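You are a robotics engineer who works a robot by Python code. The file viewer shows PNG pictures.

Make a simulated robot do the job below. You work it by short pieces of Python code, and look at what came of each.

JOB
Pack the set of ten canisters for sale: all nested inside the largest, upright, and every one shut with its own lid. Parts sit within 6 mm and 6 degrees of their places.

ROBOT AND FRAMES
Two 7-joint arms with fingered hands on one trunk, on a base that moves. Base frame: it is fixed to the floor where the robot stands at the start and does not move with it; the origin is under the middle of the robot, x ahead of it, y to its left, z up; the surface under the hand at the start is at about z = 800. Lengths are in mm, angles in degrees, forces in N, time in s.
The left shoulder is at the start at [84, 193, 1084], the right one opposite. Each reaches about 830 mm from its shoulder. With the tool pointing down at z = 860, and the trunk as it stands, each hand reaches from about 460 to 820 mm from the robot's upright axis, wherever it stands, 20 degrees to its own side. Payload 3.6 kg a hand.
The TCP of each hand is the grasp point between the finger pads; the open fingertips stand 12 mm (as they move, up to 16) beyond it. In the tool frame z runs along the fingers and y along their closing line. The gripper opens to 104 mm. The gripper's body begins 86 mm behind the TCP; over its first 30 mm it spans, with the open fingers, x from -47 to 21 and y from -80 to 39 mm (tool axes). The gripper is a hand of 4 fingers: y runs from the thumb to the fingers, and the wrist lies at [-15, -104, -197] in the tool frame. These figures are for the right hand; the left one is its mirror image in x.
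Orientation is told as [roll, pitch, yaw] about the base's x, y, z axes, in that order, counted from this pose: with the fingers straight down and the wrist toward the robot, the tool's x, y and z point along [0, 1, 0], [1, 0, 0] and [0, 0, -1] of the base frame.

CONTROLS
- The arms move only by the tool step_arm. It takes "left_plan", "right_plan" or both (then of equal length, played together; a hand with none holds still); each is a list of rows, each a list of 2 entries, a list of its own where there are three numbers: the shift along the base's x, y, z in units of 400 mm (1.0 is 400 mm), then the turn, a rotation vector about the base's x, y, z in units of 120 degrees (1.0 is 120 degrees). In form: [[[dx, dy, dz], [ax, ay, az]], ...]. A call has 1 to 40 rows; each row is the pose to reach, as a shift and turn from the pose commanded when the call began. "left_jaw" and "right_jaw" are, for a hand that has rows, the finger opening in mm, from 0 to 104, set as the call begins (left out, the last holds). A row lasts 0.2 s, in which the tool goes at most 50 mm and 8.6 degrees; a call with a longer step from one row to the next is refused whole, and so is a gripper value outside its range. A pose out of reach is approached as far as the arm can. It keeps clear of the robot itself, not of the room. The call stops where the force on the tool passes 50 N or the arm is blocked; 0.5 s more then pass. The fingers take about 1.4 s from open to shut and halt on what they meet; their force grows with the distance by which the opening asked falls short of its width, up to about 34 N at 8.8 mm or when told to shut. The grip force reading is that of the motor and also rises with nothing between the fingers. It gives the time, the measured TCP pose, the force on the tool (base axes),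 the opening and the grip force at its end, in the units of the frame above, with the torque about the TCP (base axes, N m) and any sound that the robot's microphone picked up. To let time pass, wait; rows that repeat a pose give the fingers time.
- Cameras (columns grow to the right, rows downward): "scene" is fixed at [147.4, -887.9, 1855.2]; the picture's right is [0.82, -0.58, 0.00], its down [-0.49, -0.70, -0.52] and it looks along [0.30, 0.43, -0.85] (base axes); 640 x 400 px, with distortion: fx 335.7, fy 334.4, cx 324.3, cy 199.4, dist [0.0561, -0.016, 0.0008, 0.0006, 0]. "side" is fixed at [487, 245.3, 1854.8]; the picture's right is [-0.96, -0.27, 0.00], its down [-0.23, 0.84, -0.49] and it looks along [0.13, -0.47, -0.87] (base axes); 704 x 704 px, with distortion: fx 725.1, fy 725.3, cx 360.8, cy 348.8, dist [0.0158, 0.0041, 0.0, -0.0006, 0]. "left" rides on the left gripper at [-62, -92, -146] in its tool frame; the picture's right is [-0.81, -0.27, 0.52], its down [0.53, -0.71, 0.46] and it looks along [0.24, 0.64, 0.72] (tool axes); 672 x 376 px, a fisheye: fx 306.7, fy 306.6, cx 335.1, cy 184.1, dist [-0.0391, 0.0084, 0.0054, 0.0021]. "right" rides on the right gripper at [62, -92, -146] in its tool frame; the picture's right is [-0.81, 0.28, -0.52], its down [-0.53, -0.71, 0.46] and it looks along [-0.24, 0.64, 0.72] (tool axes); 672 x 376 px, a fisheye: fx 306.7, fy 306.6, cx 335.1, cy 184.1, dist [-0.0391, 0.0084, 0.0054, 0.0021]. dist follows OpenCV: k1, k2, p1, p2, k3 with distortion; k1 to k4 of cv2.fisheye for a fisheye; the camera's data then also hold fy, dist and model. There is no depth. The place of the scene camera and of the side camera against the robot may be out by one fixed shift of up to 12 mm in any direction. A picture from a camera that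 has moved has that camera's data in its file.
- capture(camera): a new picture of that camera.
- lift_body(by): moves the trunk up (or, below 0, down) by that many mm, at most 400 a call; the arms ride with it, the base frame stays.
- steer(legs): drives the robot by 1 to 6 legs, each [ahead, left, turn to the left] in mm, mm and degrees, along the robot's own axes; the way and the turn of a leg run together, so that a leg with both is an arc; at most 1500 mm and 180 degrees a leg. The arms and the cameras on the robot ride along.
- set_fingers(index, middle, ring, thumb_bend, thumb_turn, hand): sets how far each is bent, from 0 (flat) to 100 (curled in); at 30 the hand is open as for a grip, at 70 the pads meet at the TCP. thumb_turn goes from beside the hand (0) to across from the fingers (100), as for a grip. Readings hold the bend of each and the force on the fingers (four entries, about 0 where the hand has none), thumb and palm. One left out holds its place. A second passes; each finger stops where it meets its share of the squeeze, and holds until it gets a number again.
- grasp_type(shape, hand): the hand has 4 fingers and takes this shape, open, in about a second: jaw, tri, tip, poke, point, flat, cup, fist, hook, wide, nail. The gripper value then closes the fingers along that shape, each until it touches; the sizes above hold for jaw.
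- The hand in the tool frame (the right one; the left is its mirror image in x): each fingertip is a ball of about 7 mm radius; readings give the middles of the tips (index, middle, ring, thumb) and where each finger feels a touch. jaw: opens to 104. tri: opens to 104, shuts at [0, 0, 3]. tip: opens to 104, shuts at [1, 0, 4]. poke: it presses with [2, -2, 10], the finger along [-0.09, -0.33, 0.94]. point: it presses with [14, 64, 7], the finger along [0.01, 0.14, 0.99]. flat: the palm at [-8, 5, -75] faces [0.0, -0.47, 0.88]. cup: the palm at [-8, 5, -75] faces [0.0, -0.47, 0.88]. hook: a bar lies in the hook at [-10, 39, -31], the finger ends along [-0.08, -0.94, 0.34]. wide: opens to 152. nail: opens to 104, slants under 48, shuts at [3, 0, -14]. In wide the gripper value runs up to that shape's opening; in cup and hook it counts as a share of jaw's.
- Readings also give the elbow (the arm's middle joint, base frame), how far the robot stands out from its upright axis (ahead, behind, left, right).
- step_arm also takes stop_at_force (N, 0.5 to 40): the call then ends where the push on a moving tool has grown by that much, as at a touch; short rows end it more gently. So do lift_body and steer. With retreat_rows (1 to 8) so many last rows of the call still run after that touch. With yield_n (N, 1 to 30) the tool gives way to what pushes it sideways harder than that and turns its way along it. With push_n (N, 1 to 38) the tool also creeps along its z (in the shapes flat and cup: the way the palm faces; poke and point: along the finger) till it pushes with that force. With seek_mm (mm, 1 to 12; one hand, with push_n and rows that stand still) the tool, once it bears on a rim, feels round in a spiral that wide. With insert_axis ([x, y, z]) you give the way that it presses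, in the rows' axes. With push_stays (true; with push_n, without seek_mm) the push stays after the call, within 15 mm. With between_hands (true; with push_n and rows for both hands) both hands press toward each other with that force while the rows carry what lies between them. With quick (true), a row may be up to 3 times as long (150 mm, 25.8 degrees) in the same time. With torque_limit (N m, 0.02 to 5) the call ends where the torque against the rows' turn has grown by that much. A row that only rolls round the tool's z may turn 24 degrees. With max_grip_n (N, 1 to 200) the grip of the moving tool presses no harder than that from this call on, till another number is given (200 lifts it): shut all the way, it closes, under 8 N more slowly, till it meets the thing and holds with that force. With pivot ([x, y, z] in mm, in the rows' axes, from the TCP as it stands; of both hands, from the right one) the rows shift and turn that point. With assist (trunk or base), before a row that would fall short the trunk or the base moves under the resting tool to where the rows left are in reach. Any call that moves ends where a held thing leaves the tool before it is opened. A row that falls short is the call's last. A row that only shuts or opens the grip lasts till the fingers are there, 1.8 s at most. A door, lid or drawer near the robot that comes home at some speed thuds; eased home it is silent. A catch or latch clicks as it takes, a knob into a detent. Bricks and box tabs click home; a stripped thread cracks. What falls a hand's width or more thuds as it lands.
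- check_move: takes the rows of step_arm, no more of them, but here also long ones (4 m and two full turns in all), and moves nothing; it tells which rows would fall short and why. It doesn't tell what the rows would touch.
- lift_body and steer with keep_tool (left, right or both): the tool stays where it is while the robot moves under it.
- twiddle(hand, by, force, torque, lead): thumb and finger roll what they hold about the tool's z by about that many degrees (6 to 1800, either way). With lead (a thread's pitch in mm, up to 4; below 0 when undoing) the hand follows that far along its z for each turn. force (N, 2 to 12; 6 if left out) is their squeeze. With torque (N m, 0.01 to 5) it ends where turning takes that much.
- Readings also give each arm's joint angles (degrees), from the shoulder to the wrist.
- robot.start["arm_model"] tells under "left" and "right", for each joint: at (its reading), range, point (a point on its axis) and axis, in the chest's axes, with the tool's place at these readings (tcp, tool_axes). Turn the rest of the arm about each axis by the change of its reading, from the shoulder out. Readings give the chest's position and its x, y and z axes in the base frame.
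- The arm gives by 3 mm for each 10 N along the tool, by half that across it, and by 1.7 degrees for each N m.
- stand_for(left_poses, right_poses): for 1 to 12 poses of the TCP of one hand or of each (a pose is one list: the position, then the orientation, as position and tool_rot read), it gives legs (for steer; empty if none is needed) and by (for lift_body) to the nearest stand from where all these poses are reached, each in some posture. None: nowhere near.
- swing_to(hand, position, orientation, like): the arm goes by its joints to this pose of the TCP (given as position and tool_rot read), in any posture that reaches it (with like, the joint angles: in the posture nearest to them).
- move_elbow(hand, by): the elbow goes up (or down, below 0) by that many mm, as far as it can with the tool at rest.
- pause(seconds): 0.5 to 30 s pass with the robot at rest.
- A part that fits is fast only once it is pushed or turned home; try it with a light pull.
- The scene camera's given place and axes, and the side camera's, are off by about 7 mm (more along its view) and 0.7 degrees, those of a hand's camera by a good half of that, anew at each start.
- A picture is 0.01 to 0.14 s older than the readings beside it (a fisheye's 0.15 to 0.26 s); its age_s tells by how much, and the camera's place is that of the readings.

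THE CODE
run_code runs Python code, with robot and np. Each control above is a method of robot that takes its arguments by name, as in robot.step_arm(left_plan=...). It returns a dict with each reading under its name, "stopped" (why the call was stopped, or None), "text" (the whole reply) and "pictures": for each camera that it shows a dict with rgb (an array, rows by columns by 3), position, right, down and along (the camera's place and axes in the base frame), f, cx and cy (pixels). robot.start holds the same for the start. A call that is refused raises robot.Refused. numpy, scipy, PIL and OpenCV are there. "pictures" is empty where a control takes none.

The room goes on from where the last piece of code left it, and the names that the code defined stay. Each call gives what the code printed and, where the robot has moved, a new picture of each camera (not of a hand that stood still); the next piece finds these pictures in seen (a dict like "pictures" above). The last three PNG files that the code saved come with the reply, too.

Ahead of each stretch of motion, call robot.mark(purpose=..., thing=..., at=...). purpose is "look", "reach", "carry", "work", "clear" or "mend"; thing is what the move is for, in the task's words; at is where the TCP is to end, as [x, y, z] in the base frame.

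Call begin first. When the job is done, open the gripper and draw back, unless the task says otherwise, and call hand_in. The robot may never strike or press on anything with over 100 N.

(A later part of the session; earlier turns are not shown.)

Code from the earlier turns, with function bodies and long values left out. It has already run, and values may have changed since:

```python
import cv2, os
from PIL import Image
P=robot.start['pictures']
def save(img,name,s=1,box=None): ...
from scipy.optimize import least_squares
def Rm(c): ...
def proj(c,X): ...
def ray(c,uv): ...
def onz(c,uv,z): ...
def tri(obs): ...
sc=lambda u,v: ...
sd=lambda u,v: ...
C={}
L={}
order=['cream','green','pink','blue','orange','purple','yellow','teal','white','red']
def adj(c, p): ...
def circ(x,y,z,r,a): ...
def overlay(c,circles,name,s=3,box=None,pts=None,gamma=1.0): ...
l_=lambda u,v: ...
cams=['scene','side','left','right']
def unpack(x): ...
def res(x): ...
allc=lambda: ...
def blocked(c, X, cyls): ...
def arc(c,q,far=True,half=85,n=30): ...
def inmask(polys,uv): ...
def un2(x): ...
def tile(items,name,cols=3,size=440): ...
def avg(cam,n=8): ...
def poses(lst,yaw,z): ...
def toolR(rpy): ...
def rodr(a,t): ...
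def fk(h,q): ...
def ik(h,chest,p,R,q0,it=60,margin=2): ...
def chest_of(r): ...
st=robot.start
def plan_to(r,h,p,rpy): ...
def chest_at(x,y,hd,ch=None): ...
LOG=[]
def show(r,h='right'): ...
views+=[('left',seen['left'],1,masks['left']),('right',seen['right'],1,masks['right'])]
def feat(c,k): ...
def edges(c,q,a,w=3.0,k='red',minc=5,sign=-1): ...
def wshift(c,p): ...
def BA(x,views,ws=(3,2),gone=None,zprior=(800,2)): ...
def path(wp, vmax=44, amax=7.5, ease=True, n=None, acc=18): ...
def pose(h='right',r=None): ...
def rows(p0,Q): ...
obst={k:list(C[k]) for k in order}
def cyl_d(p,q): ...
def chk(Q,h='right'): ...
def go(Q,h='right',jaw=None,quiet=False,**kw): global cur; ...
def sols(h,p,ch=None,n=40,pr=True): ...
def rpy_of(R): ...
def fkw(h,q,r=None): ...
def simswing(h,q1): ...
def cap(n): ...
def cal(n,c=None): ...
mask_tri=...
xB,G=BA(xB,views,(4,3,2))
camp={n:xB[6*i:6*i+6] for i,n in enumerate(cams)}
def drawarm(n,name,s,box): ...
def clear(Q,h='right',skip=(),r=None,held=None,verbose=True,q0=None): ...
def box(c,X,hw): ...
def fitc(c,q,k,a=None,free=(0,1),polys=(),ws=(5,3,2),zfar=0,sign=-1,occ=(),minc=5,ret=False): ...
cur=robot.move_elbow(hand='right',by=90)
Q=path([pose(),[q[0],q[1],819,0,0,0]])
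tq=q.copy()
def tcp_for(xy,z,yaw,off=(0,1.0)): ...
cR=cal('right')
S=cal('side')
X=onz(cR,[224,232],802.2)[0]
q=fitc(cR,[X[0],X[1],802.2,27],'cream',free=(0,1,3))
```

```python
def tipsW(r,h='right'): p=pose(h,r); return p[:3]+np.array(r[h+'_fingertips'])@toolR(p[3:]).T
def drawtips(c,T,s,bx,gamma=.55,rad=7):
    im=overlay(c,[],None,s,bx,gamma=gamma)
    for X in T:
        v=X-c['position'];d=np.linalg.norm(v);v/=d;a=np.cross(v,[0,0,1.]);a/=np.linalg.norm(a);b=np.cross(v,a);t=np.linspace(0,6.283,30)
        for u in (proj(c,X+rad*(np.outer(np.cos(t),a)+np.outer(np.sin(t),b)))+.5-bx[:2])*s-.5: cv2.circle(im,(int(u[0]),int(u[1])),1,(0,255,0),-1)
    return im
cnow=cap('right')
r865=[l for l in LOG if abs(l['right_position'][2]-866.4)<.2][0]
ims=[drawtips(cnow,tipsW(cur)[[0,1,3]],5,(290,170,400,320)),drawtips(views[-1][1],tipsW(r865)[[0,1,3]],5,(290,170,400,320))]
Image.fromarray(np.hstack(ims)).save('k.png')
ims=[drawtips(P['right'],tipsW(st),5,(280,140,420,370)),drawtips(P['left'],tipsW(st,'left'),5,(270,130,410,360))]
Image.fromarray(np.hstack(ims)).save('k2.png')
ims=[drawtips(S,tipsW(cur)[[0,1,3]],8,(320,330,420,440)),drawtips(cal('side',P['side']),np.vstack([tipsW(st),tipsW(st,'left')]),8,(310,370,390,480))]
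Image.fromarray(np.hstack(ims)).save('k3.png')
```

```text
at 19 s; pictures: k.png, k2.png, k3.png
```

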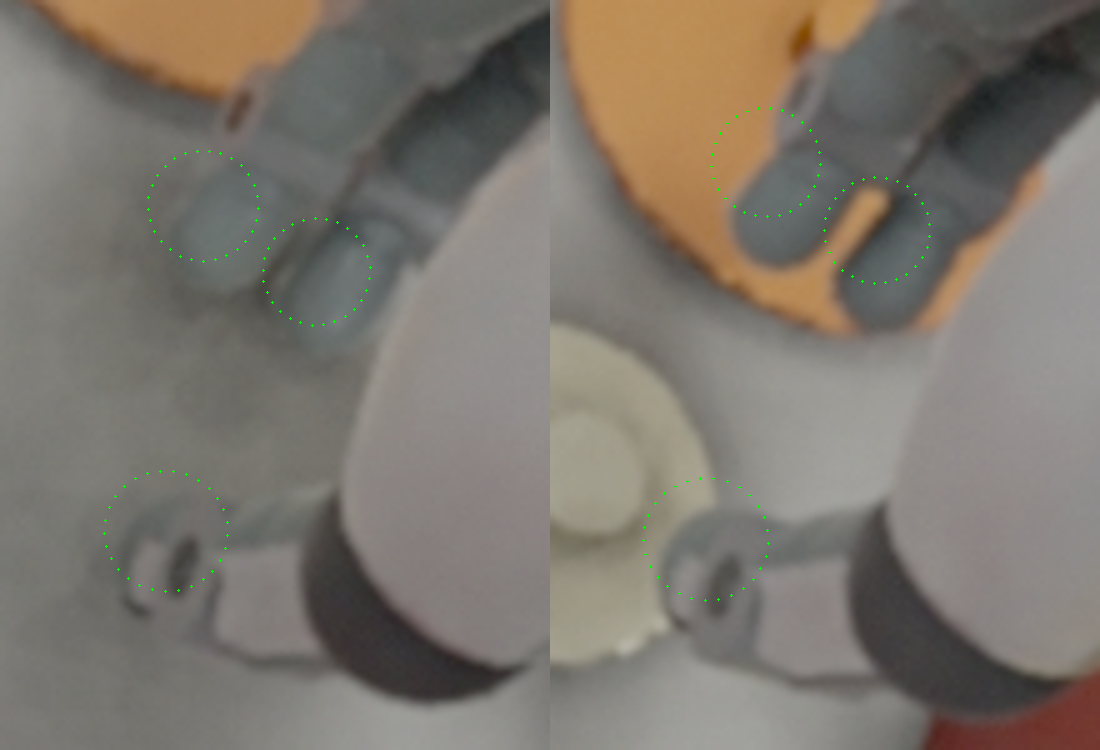

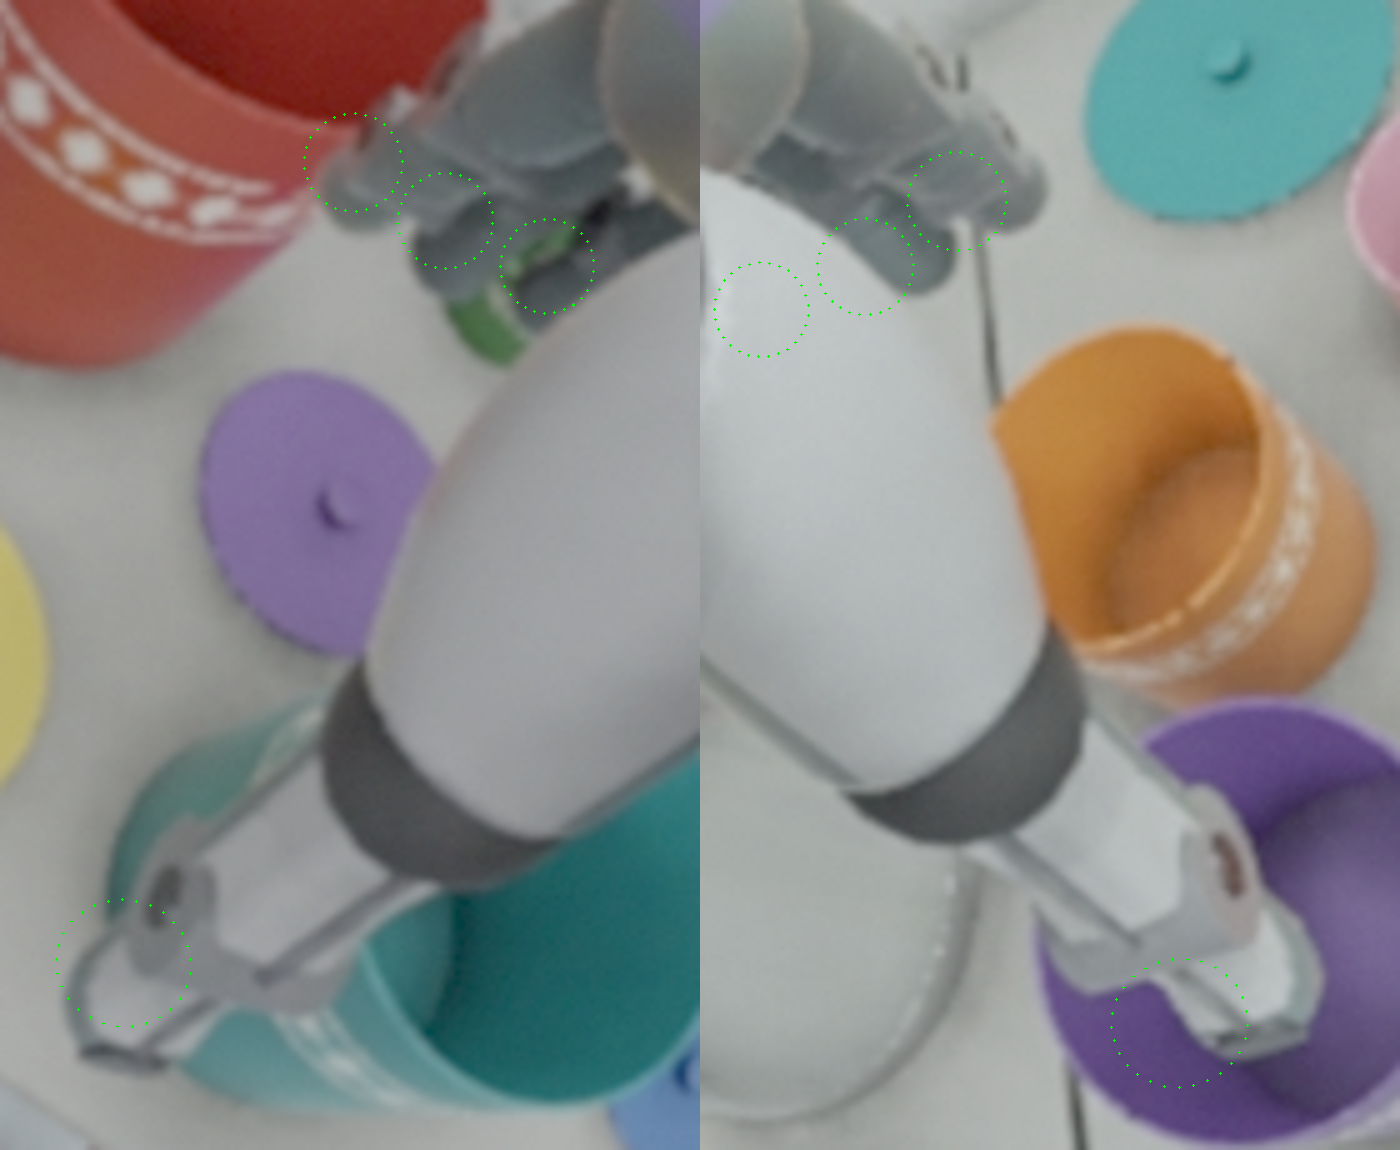

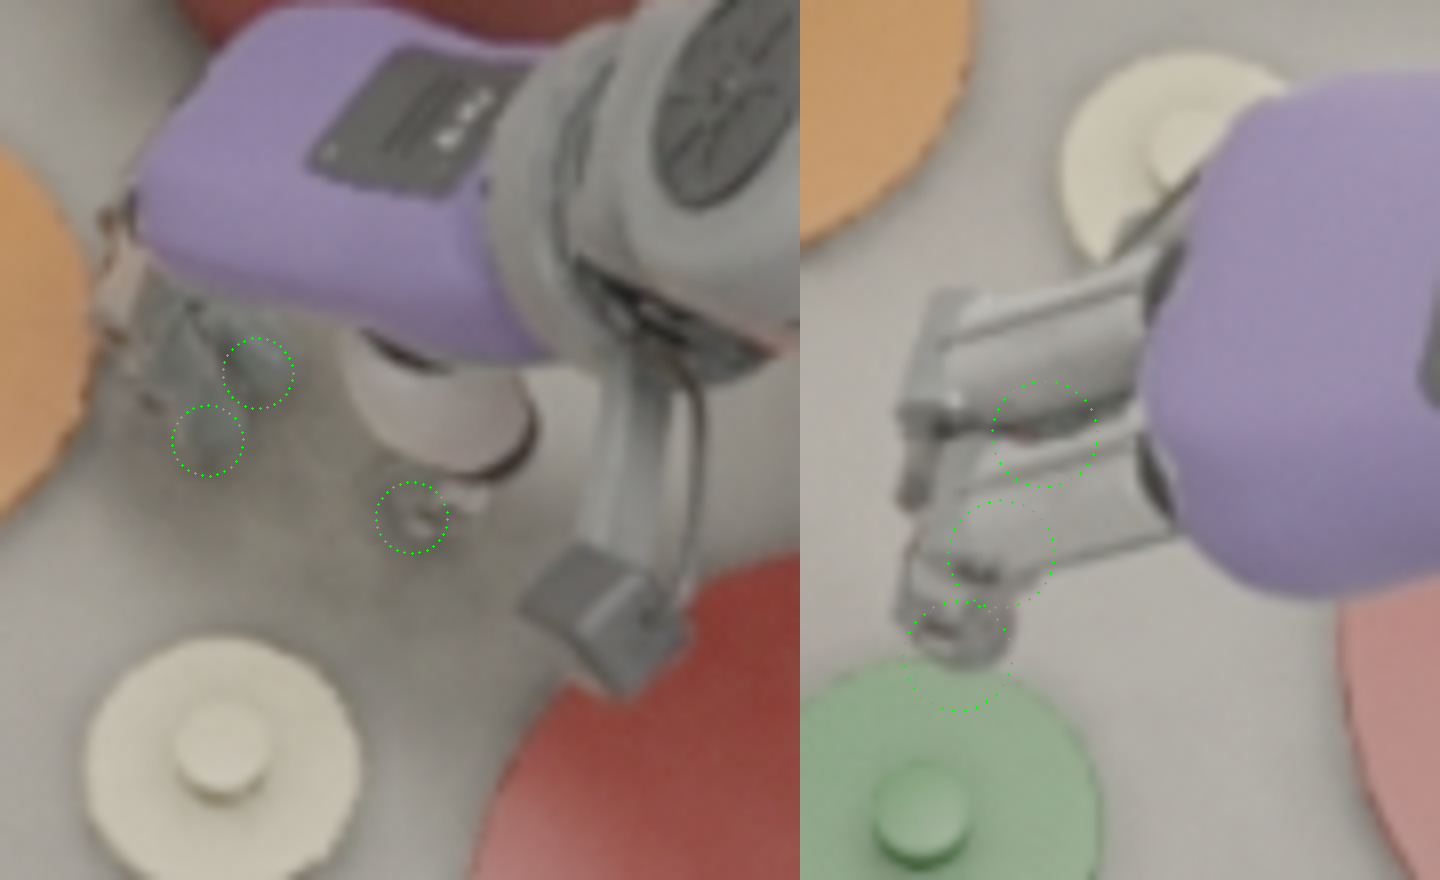

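```python
import inspect
views.append(('right',cnow,1,mask_tri,[('lid','cream')]))
pp=lambda u,v,s,o:np.array([u/s-.5+o[0],v/s-.5+o[1]])
Tn,T8,Ts,Tl=tipsW(cur),tipsW(r865),tipsW(st),tipsW(st,'left')
Sraw=cap('side')
extra=[]
for c_,T,pts,o in[(cnow,Tn,[(222,242),(325,300),(178,560)],(290,170)),(views[-2][1],T8,[(232,218),(335,280),(168,568)],(290,170)),(P['right'],Ts,[(360,195),(450,258),(130,998)],(280,140))]:
    for j,u in zip((0,1,3),pts): extra.append(('right',c_,T[j],pp(*u,5,o),2.5))
for j,u in zip((0,1,3),[(308,190),(212,255),(562,990)]): extra.append(('left',P['left'],Tl[j],pp(*u,5,(270,130)),2.5))
for j,u in zip((0,1,3),[(210,440),(255,378),(412,520)]): extra.append(('side',Sraw,Tn[j],pp(*u,8,(320,330)),1.2))
extra.append(('side',P['side'],Tl[0],pp(165,625,8,(310,370)),2))
def BA(x,views,ws=(3,2),zprior=(800,10),extra=(),vs=(.6,.08),nit=4):
    nv=len(views); x=np.r_[x,np.zeros(72+6*nv-len(x))]
    def geo(x):
        zt,lt,lb,r0,dr,h0,dh,dl=x[24:32]; cxy=x[32:52].reshape(10,2); lxy=x[52:72].reshape(10,2);G={}
        for i,k in enumerate(order):
            r=r0+dr*i
            G['rim',k]=[*cxy[i],zt+h0+dh*i,r];G['base',k]=[*cxy[i],zt,r];G['lt',k]=[*lxy[i],zt+lt,r+dl];G['lb',k]=[*lxy[i],zt+lb,r+dl]
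        return G
    def cam(x,i):
        n=views[i][0];j=cams.index(n); return wshift(adj(views[i][1],x[6*j:6*j+6]),x[72+6*i:78+6*i])
    for w in ws:
        G=geo(x);obs=[]
        for i,v in enumerate(views):
            feat(v[1],'red');feat(v[1],'white'); c=cam(x,i);X=[];ob=[]
            g=v[4] if len(v)>4 else []
            for (t,k),q in G.items():
                if (('can' if t in('rim','base') else 'lid'),k) in g: continue
                if t=='base' and k in('white','cream'): continue
                a=arc(c,q,t in('rim','lt'),half=80 if t!='base' else 70,n=24)
                uv,nn,ok=edges(c,q,a,w,k)
                ok&=~blocked(c,circ(*q,a),[G['rim',j] for j in order if (j!=k or t[0]=='l') and ('can',j) not in g])&~inmask(v[3],uv)
                if ok.sum()>3: ob.append(((t,k),a[ok],uv[ok],nn[ok]))
            obs.append(ob)
        def rv(x,i,G):
            ob=obs[i]
            if not ob: return np.zeros(0)
            X=np.vstack([circ(*G[key],a) for key,a,_,_ in ob]); return ((proj(cam(x,i),X)-np.vstack([o[2] for o in ob]))*np.vstack([o[3] for o in ob])).sum(1)/0.8
        def pri(x,full=True):
            r=[x[6*i:6*i+6]/([8,8,10,.5,.5,.5] if i<2 else [4,4,5,.35,.35,.35]) for i in range(4)]
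            r.append([(x[24]-zprior[0])/zprior[1]])
            for i,v in enumerate(views): r.append(x[72+6*i:78+6*i]/(np.repeat(vs,3)*(3 if i in(4,5,6,7) else 1) if v[0] in('left','right') else .01))
            for n,c,X,uv,sg in extra: j=cams.index(n); r.append((proj(adj(c,x[6*j:6*j+6]),X)[0]-uv)/sg)
            return np.concatenate(r)
        for it in range(nit):
            G=geo(x); r0=[rv(x,i,G) for i in range(nv)]; offs=np.cumsum([0]+[len(a) for a in r0]); p0=pri(x)
            J=np.zeros((offs[-1]+len(p0),len(x)))
            for j in range(len(x)):
                x2=x.copy();x2[j]+=1e-3;G2=geo(x2) if 24<=j<72 else G
                for i in range(nv):
                    if (j<24 and cams[j//6]!=views[i][0]) or (j>=72 and (j-72)//6!=i): continue
                    J[offs[i]:offs[i+1],j]=(rv(x2,i,G2)-r0[i])/1e-3
                J[offs[-1]:,j]=(pri(x2)-p0)/1e-3
            rr=np.concatenate(r0); W=np.r_[1/np.sqrt(1+(rr/.6)**2),np.ones(len(p0))]; rr=np.r_[rr,p0]
            A=J*W[:,None]; x=x-np.linalg.solve(A.T@A+1e-6*np.eye(len(x)),A.T@(rr*W))
        print(np.round(x[24:32],2).tolist(),'med',np.round([np.median(np.abs(a))*.8 for a in r0],2).tolist())
    sg=np.sqrt(np.diag(np.linalg.inv(A.T@A+1e-6*np.eye(len(x)))))
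    print('sig zt,xy',sg[[24,52,53]]); print('cams',np.round(x[:24].reshape(4,6),2).tolist()); print('views',np.round(x[72:].reshape(-1,6)[2:],2).tolist())
    if extra: print('extra',p0[-2*len(extra):].reshape(-1,2).round(1).tolist())
    return x,geo(x)
xB2,G2=BA(xB,views,(4,3,2),extra=extra)
for k in order: print(k,np.array(G2['rim',k]),np.array(G2['lt',k]))
```

```text
[805.52, 4.2, 3.7, 26.39, 7.0, 32.06, 16.91, 0.37] med [0.12, 0.14, 0.15, 0.22, 0.12, 0.16, 0.14, 0.2, 0.14, 0.24, 0.29]
[805.46, 4.24, 3.76, 26.4, 7.0, 32.08, 16.92, 0.38] med [0.13, 0.14, 0.16, 0.22, 0.12, 0.16, 0.14, 0.2, 0.14, 0.24, 0.27]
[805.43, 4.26, 3.78, 26.39, 7.0, 32.1, 16.92, 0.39] med [0.13, 0.14, 0.16, 0.22, 0.12, 0.16, 0.14, 0.2, 0.14, 0.25, 0.26]
sig zt,xy [1.2 0.7 0.6]
cams [[-9.09, 2.63, -1.13, 0.13, 0.01, -0.33], [1.97, -0.17, -1.49, -0.25, 0.45, -0.16], [-6.19, 0.24, -8.44, -0.18, -0.01, -0.04], [1.52, -5.18, -4.45, -0.01, -0.37, 0.06]]
views [[-0.18, -0.58, -0.11, -0.05, 0.0, -0.03], [0.24, -0.77, -0.14, -0.06, -0.02, -0.03], [-0.9, 2.02, 0.16, 0.18, 0.1, 0.25], [-1.95, 3.5, -2.31, 0.06, 0.01, 0.28], [-0.31, -1.93, 0.23, 0.01, 0.03, -0.02], [-1.63, -0.77, 0.27, -0.05, -0.12, 0.04], [-0.4, -0.4, -0.35, -0.02, 0.07, -0.0], [0.52, -0.35, 1.37, 0.02, -0.04, -0.0], [0.08, -0.45, 0.26, -0.03, -0.0, -0.05]]
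extra [[-1.5, 0.1], [-0.9, 0.5], [-1.0, 0.2], [-1.3, -1.4], [-0.9, -1.2], [-1.0, 0.2], [-0.7, 0.4], [-0.6, -0.2], [-0.4, -1.0], [-0.4, 0.6], [0.1, 0.5], [-2.6, -0.8], [-0.1, -0.1], [0.4, -0.6], [0.0, -0.4], [5.0, -12.0]]
cream [ 518.3 -699.8  837.5   26.4] [ 611.5 -235.8  809.7   26.8]
green [ 684.6 -624.9  854.5   33.4] [624.3 -91.3 809.7  33.8]
pink [ 726.4 -108.1  871.4   40.4] [ 795.6 -574.4  809.7   40.8]
blue [ 562.9 -854.5  888.3   47.4] [ 367.6 -819.3  809.7   47.8]
orange [679.5  33.9 905.2  54.4] [ 716.3 -243.9  809.7   54.8]
purple [527.6  38.1 922.1  61.4] [ 535.1 -572.6  809.7   61.8]
yellow [ 864.9 -243.3  939.    68.4] [ 391.5 -421.9  809.7   68.8]
teal [ 371.8 -610.2  955.9   75.4] [888.2 -55.7 809.7  75.8]
white [ 797.9 -421.1  972.9   82.4] [ 721.8 -814.   809.7   82.7]
red [ 606.8 -404.1  989.8   89.4] [ 471.4 -171.3  809.7   89.7]
at 19 s; pictures: none, as the robot has not moved
```

```python
extra=extra[:-1]
xB,G=BA(xB2,views,(2,),extra=extra)
def take(xB,G):
    global camp,ZT
    camp={n:xB[6*i:6*i+6] for i,n in enumerate(cams)}; ZT=xB[24]
    for k in order: C[k]=list(G['rim',k]);L[k]=list(G['lt',k]);obst[k]=list(C[k])
take(xB,G)
cR=cal('right',cnow); X=onz(cR,[224,232],L['cream'][2])[0]
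tq=fitc(cR,[X[0],X[1],L['cream'][2]-.3,26.8],'cream'); fitc(cal('side',Sraw),tq,'cream'); L['cream']=list(tq)
p=pose(); t=tcp_for(tq,842,-12)
Q=path([p,p+[0,3,20,0,0,0],t+[0,-8,4,0,0,-1],t],acc=12); print(Q); clear(np.vstack([Q,[t-[0,0,22,0,0,0]]]))
robot.mark(purpose='mend',thing='lid of the smallest (cream) canister',at=[float(a) for a in t[:3]])
go(Q,jaw=30)
cnow=cap('right');cR=cal('right',cnow)
q=fitc(cR,tq,'cream',polys=mask_tri)
Image.fromarray(drawtips(cR,tipsW(cur)[[0,1,3]],6,(250,160,420,330),rad=6)).save('k.png')
```

```text
[803.55, 4.3, 3.8, 26.42, 7.01, 32.23, 16.94, 0.41] med [0.12, 0.14, 0.15, 0.22, 0.12, 0.16, 0.14, 0.21, 0.14, 0.24, 0.27]
sig zt,xy [1.2 0.7 0.6]
cams [[-9.05, 2.64, -1.54, 0.12, 0.0, -0.32], [0.17, 3.18, -1.7, -0.17, 0.48, -0.15], [-6.57, 0.75, -7.29, -0.18, -0.01, -0.02], [0.56, -5.39, -3.61, -0.03, -0.37, 0.06]]
views [[-0.17, -0.4, -0.1, -0.04, 0.01, -0.02], [0.03, -0.68, 0.01, -0.05, -0.02, -0.02], [-1.0, 2.2, 0.08, 0.15, 0.09, 0.25], [-2.4, 3.46, -2.15, 0.05, 0.0, 0.28], [-0.4, -1.72, 0.32, -0.03, 0.02, -0.02], [-2.06, -0.85, 0.6, -0.06, -0.13, 0.04], [-0.2, -0.1, -0.4, -0.0, 0.06, 0.0], [0.73, -0.03, 1.08, 0.04, -0.03, 0.01], [0.12, 0.11, -0.14, -0.01, 0.01, -0.04]]
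extra [[-0.9, 0.2], [-0.3, 0.6], [-0.3, 0.4], [-0.8, -1.3], [-0.3, -1.0], [-0.3, 0.4], [-0.1, 0.4], [-0.1, -0.1], [0.3, -0.6], [-0.3, 0.3], [0.2, 0.2], [-2.2, -0.8], [0.5, -1.0], [1.0, -1.5], [0.6, -1.3]]
  fit cream [614.0, -173.77, 807.56, 26.8] n 72 res 0.41
  fit cream [613.95, -173.86, 807.56, 26.8] n 72 res 0.14
[[ 611.5 -239.5  831.4    0.1   -0.1  -20. ]
 [ 611.9 -223.9  843.5    0.1   -0.1  -18.6]
 [ 612.8 -198.3  845.6    0.    -0.   -15.2]
 [ 613.  -181.1  846.     0.     0.   -12.9]
 [ 613.  -173.6  842.     0.     0.   -12. ]]
rows 6 ikerr 0.2 {'hand': (22, 'red', 0), 'fore': (17, 'red', 0), 'upper': (97, 'red', 5)} q [ 107.    4. -105.  103.   38.  -88.  108.] elbow [ 484. -447. 1087.]
t 20.4 stop None | pos [613.4, -172.9, 842.9] rot [-0.1, 0.2, -12.1] F [0.5, -0.4, 0.4] T [0.02, -0.04, -0.01] w 29.0 g 0.0
   tips [[8.8, 21.9, 3.6], [-7.9, 22.0, 4.8], [-24.8, -7.0, -55.3], [-0.6, -23.3, 3.0]] ff [0.0, 0.0, 0.0, 0.0, 0.0, 0.0] bend [59.0, 58.0, 95.0, 59.0, 100.0]
   q [109.3, 3.8, -103.5, 104.7, 41.4, -89.2, 107.2] elbow [486.8, -445.1, 1104.8] base [158.1, -189.7, -11.7] chest [207.3, -199.1, 1169.1]
  fit cream [612.5, -171.97, 807.56, 26.8] n 54 res 0.36
at 20 s; pictures: scene, right, side, k.png
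```

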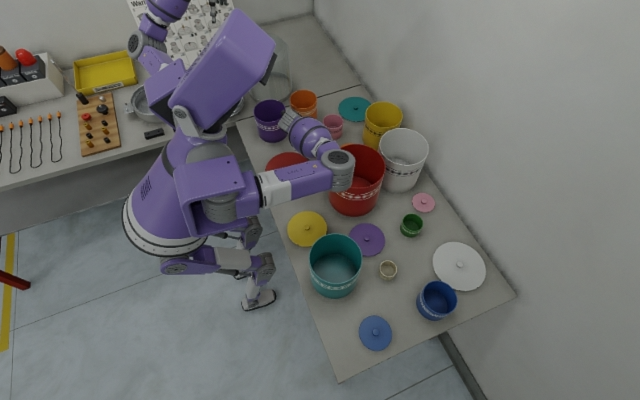

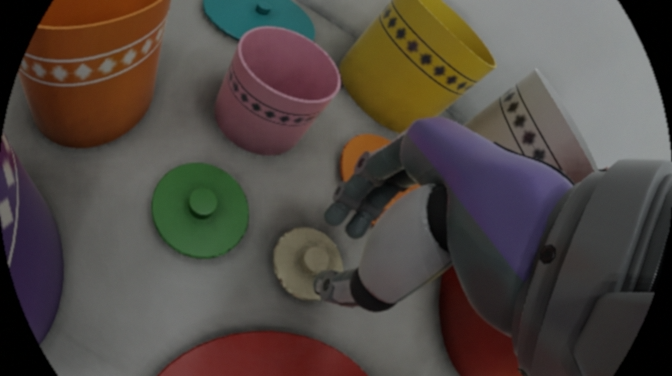

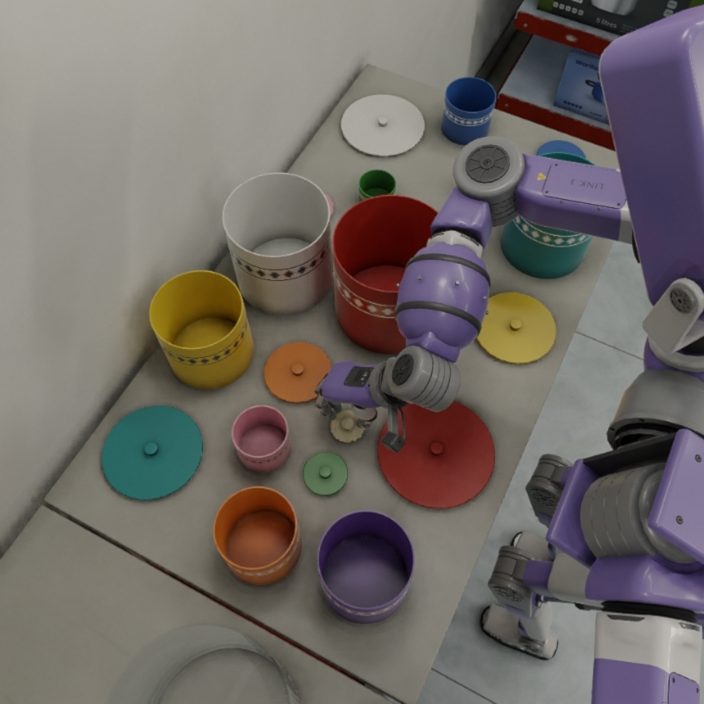

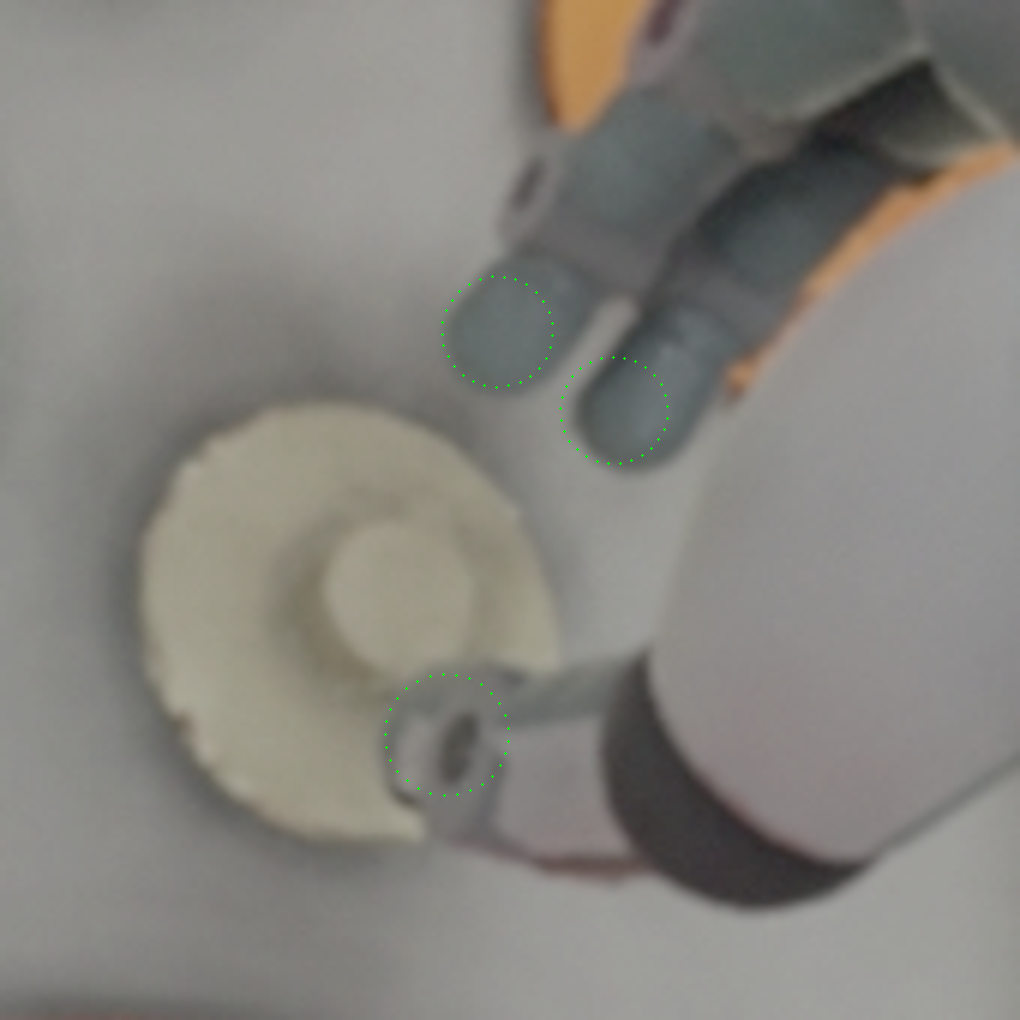

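```python
q=fitc(cR,tq,'cream',polys=mask_tri,free=(0,1,3))
def line(p,t,steps):
    # rows from p to t with the given step lengths (scaled), lateral part done in the first rows
    s=np.cumsum(steps)/np.sum(steps); Q=p+np.outer(s,t-p); k=np.clip(np.arange(1,len(s)+1)/3,0,1)
    for j in(0,1,3,4,5): Q[:,j]=p[j]+k*(t[j]-p[j])
    return Q
p=pose(); t=tcp_for((q[:2]+tq[:2])/2,813,-12)
go(line(p,t,[3,4,4,3,2,1.5]+[1]*12),jaw=25,stop_at_force=2)
print(cur['text'][:300])
cnow=cap('right');cR=cal('right',cnow)
Image.fromarray(drawtips(cR,tipsW(cur)[[0,1,3]],6,(250,160,420,330),rad=6)).save('k.png')
```

```text
fit cream [612.33, -172.1, 807.56, 27.05] n 52 res 0.28
t 23.3 stop stopped in row 12 (right hand): the force on the tool changed by as much as was asked; the commanded pose now lies on the row's line, as far along as the tool got | pos [613.1, -174.0, 820.3] rot [0.0, 0.2, -12.1] F [-0.4, -0.6, 0.7] T [0.01, 0.0, 0.0] w 24.6 g 0.1
   tips [[7.8, 19.3, 3.8], [-8.1, 18.9, 4.5], [-24.7, -6.8, -56.2], [-0.8, -19.7, 2.3]] ff [0.6, 0.0, 0.1, 0.1, 0.1, 0.0] bend [60.0, 61.0, 95.0, 61.0, 100.0]
   q [106.8, 3.8, -105.2, 103.5, 38.5, -87.9, 107.8] elbow [484.4, -445.7, 1086.2] base [158.1, -189.7, -11.7] chest [207.2, -199.1, 1169.1]
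   >> right_touch: [[12.8, 19.9, 12.2], -, -, -]
time: 23.3
left_position: [542.6, 378.1, 1135.2]
left_tool_rot: [-0.2, -0.1, 45.0]
left_force: [0.8, 0.4, -0.6]
left_torque: [0.0, 0.04, -0.01]
left_width: 104.0
left_grasp_force: 0.1
left_shape: jaw
left_bend: [30.0, 30.0, 30.0, 30.0, 97.0]
left_finger forces: [0.0, 0.0, 0.1, 0.1, 0.1, 0.1]
left_fi
at 23 s; pictures: scene, right, side, k.png
```

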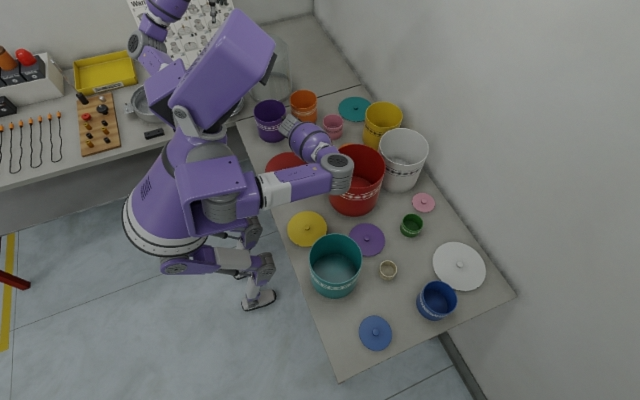

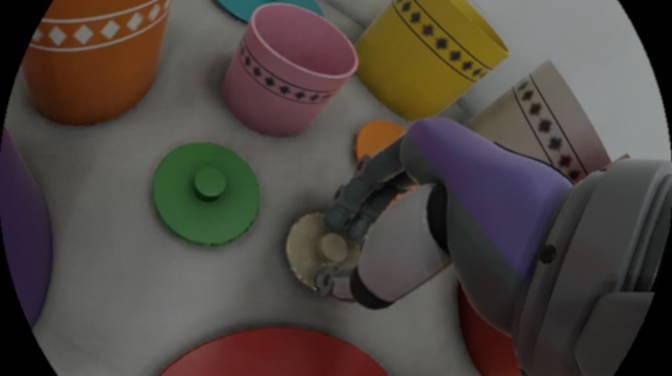

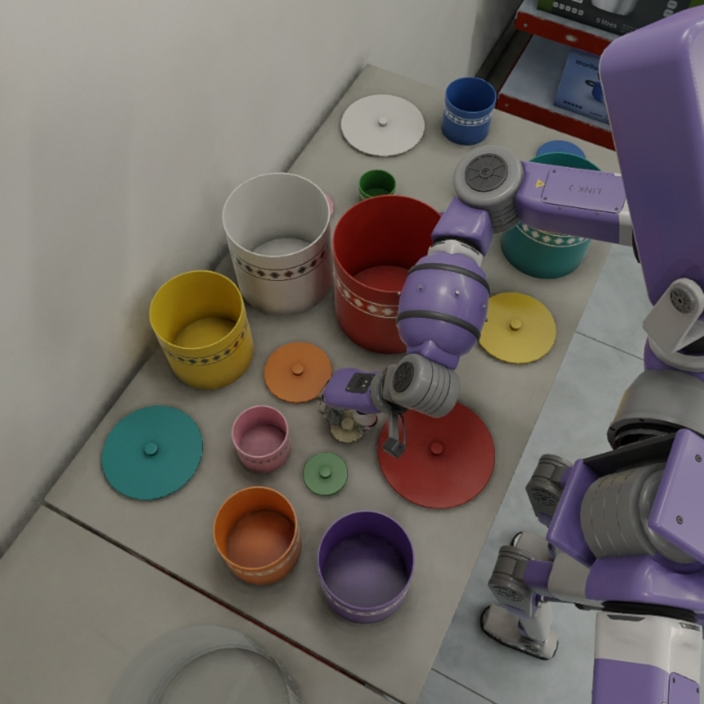

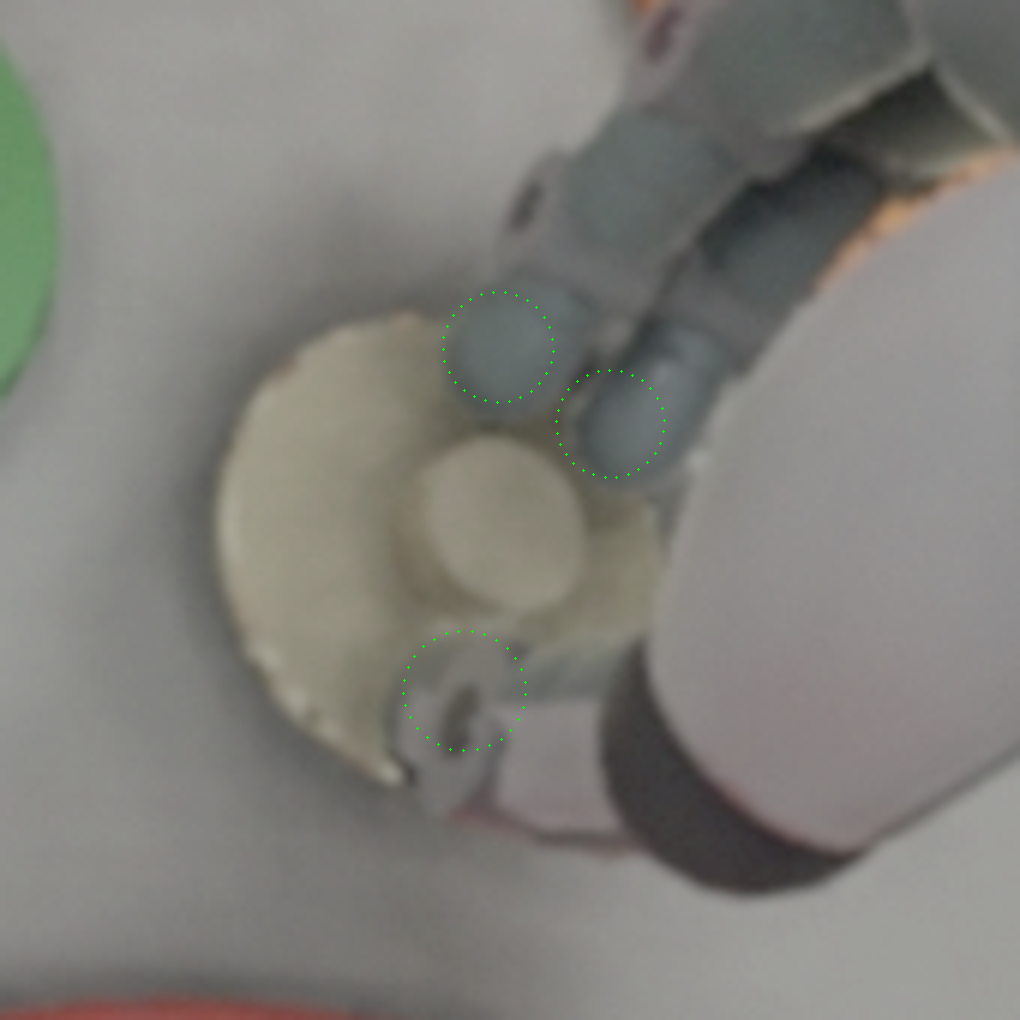

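```python
robot.mark(purpose='reach',thing='lid of the smallest (cream) canister',at=[613,-174,820])
p=pose(); go([p+[0,0,0.2,0,0,0]],jaw=0,max_grip_n=14)
cnow=cap('right');cR=cal('right',cnow)
Image.fromarray(drawtips(cR,tipsW(cur)[[0,1,3]],6,(250,160,420,330),rad=6)).save('k.png')
q=fitc(cR,[613,-173,808,27],'cream',polys=mask_tri,free=(0,1))
```

```text
t 25.2 stop None | pos [613.5, -173.5, 820.6] rot [0.0, 0.2, -12.1] F [0.2, -0.1, 0.8] T [0.0, -0.03, 0.0] w 9.5 g 9.9
   tips [[9.4, 12.3, 4.1], [-9.1, 3.4, 2.0], [-24.5, -6.7, -61.9], [-1.1, -14.2, 2.1]] ff [7.2, 2.2, 0.1, 0.0, 7.9, 0.0] bend [65.0, 71.0, 99.0, 64.0, 100.0]
   q [106.7, 3.7, -105.1, 103.4, 38.5, -88.0, 107.7] elbow [483.7, -445.1, 1085.8] base [158.1, -189.7, -11.7] chest [207.3, -199.1, 1169.1]
   >> right_touch: [[8.2, 9.4, 5.3], [-4.1, 2.2, 3.3], -, [1.4, -8.7, 2.1]]
  fit cream [612.58, -171.07, 808.0, 27.0] n 32 res 0.43
at 25 s; pictures: scene, right, side, k.png
```

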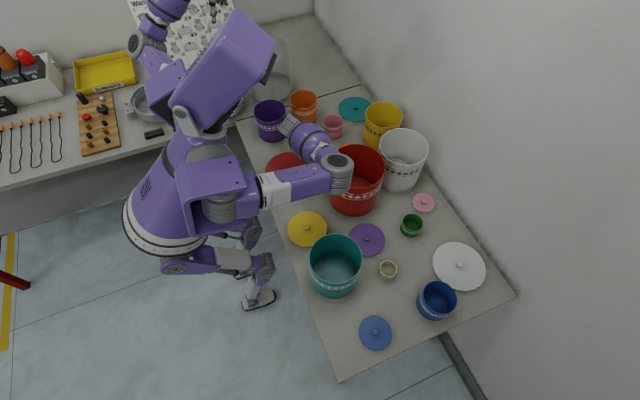

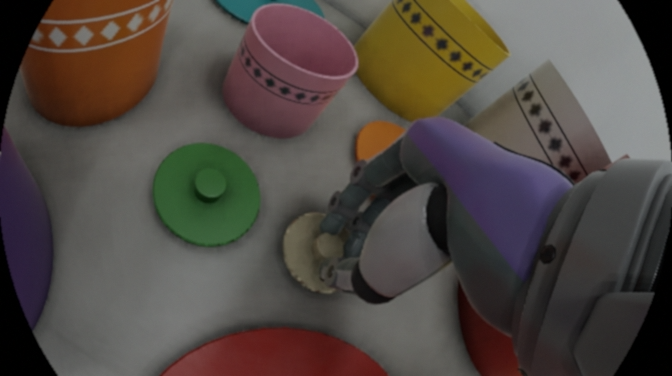

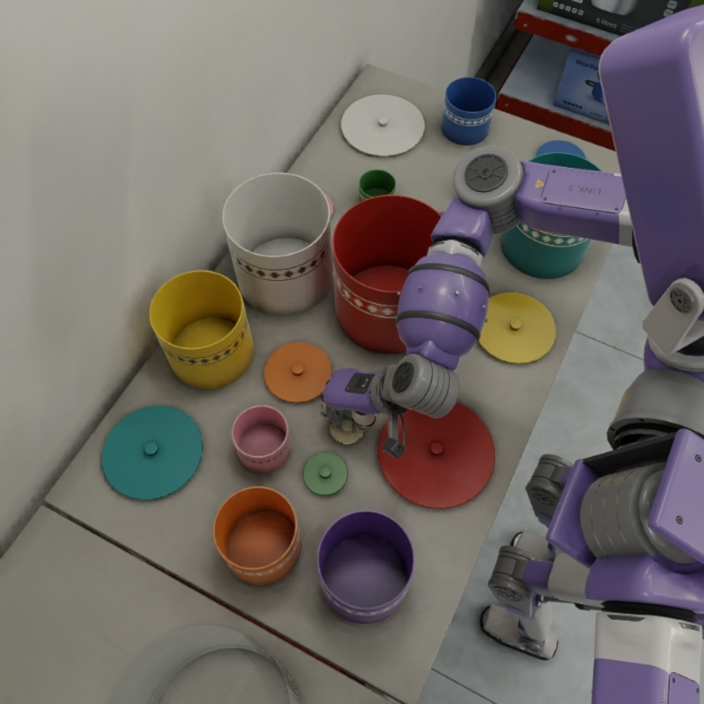

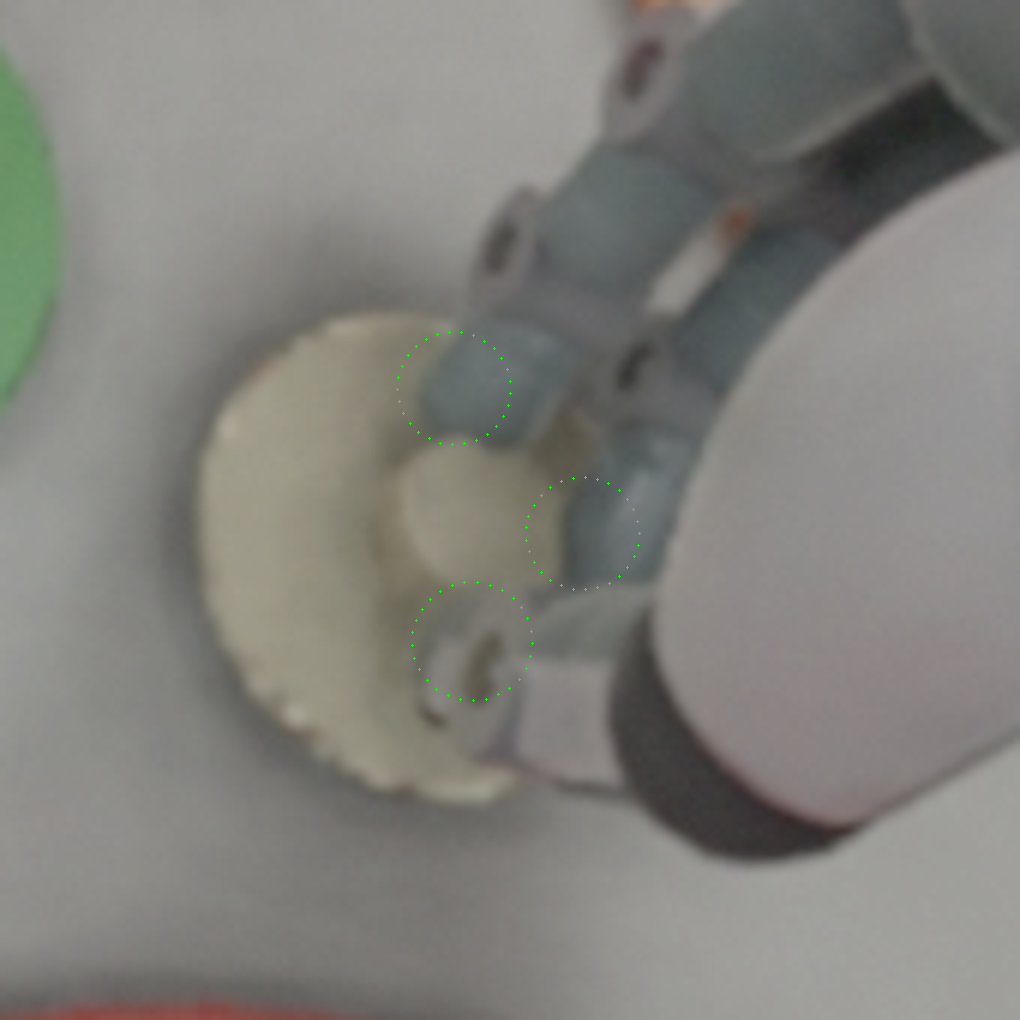

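```python
robot.mark(purpose='carry',thing='lid of the smallest (cream) canister',at=[518,-700,850])
def intool(X,r=None,h='right'): p=pose(h,r); return (np.asarray(X[:3])-p[:3])@toolR(p[3:])
print(intool(q))
p=pose(); go([p+[0,0,z,0,0,0] for z in(3,9,17,24)])
cnow=cap('right');cR=cal('right',cnow); S=cal('side')
p=pose()
q=fitc(cR,[q[0],q[1],p[2]-12.6,27],'cream',polys=mask_tri,free=(0,1)); print(intool(q))
Image.fromarray(np.hstack([overlay(cR,[q],None,5,(250,170,400,320),gamma=.6),overlay(S,[q],None,10,(310,380,385,455),gamma=.6)])).save('k.png')
```

```text
[ 2.2 -1.4 12.6]
t 26.4 stop None | pos [612.9, -172.9, 843.9] rot [0.0, 0.2, -12.2] F [0.2, 0.3, -0.6] T [0.03, -0.01, 0.0] w 9.0 g 9.6
   tips [[9.9, 12.0, 4.1], [-8.7, 4.9, 2.7], [-24.2, -3.8, -65.0], [-1.1, -14.2, 2.1]] ff [7.3, 1.9, 0.0, 0.1, 7.8, 0.0] bend [65.0, 71.0, 100.0, 64.0, 100.0]
   q [108.5, 4.0, -102.5, 104.9, 40.9, -90.1, 106.5] elbow [487.0, -450.9, 1097.8] base [158.1, -189.7, -11.7] chest [207.3, -199.1, 1169.1]
   >> right_touch: [[7.8, 7.5, 4.9], [-4.1, 1.8, 2.7], -, [0.9, -9.1, 3.0]]
  fit cream [613.58, -168.99, 831.3, 27.0] n 25 res 0.27
[ 4.  -0.1 12.6]
at 26 s; pictures: scene, right, side, k.png
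```

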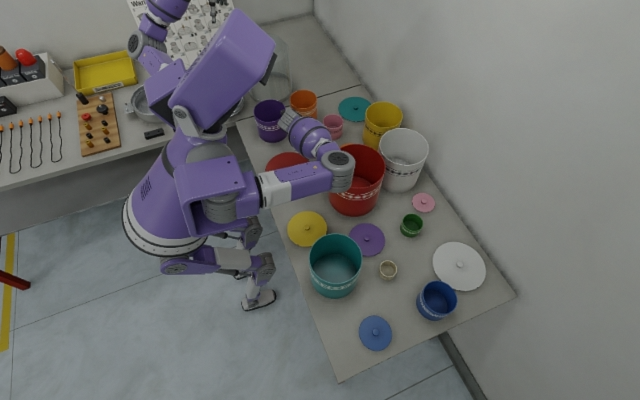

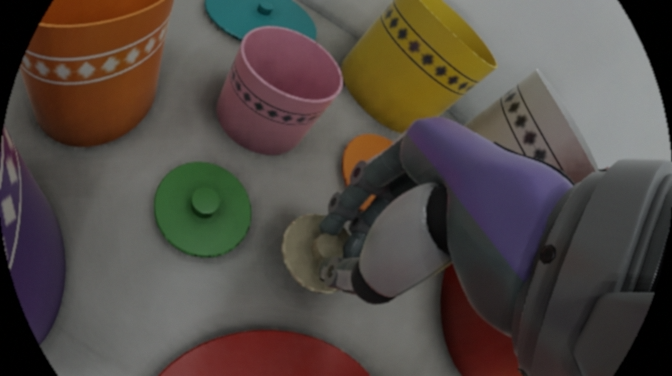

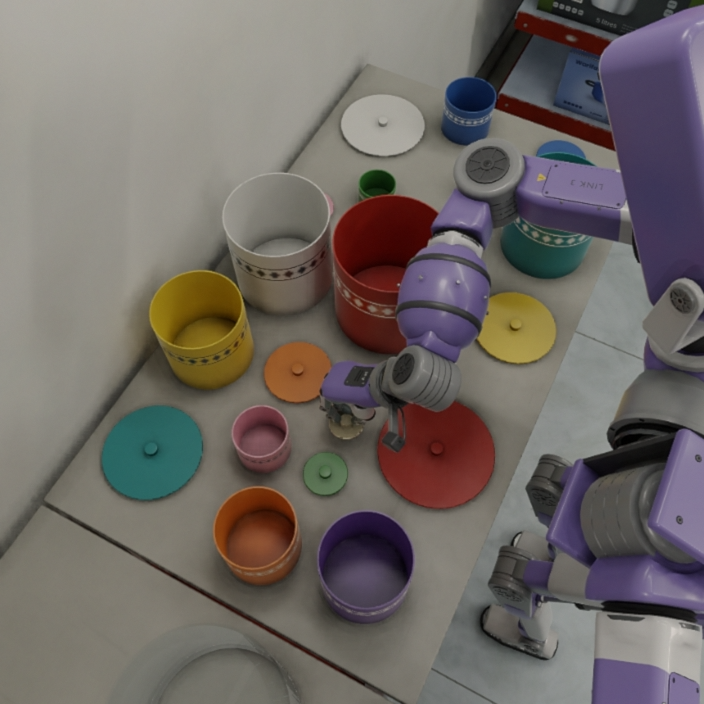

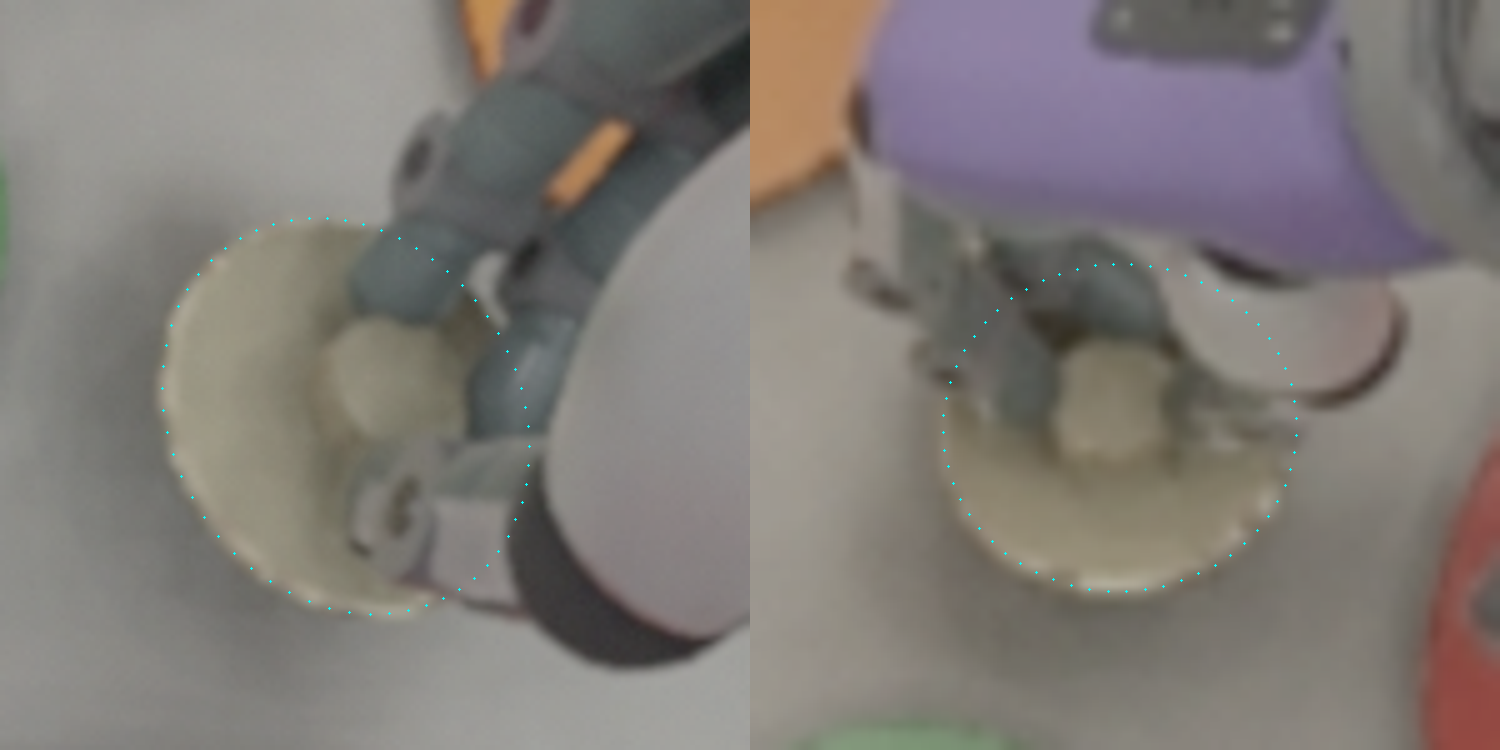

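```python
hold=np.array([3.8,-0.3,12.4])   # lid top centre in the tool frame
def over(k,z,yaw,off): return tcp_for(C[k],z,yaw,off)
p=pose()
for yaw in (-20,0):
    t=over('cream',C['cream'][2]+12.4+4.5+22,yaw,hold)
    Q=path([p,[610,-205,1000,0,0,-8],[590,-330,1040,0,0,-5],[545,-580,1040,0,0,yaw],[t[0]+2,t[1]+10,985,0,0,yaw],t])
    clear(Q,held=(27,18)); chk(Q); clear(np.vstack([Q,[t-[0,0,26,0,0,0]]]))
```

```text
rows 21 ikerr 0.0 {'hand': (32, 'cream', 20), 'fore': (50, 'red', 0), 'upper': (108, 'red', 0), 'held': (21, 'cream', 20)} q [107.  92. -95. 113.  58. -44.  44.] elbow [ 137. -701. 1153.]
check: every row is in reach
rows 22 ikerr 0.0 {'hand': (6, 'cream', 21), 'fore': (40, 'teal', 21), 'upper': (108, 'red', 0)} q [105.  90. -98. 111.  54. -40.  47.] elbow [ 145. -702. 1149.]
rows 21 ikerr 0.3 {'hand': (32, 'cream', 20), 'fore': (50, 'red', 0), 'upper': (108, 'red', 0), 'held': (21, 'cream', 20)} q [106.  92. -93. 106.  83. -37.   4.] elbow [ 137. -701. 1154.]
check: every row is in reach
rows 22 ikerr 0.3 {'hand': (6, 'cream', 21), 'fore': (48, 'teal', 21), 'upper': (108, 'red', 0)} q [103.  90. -96. 104.  82. -33.   5.] elbow [ 145. -702. 1150.]
at 26 s; pictures: scene, side
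```

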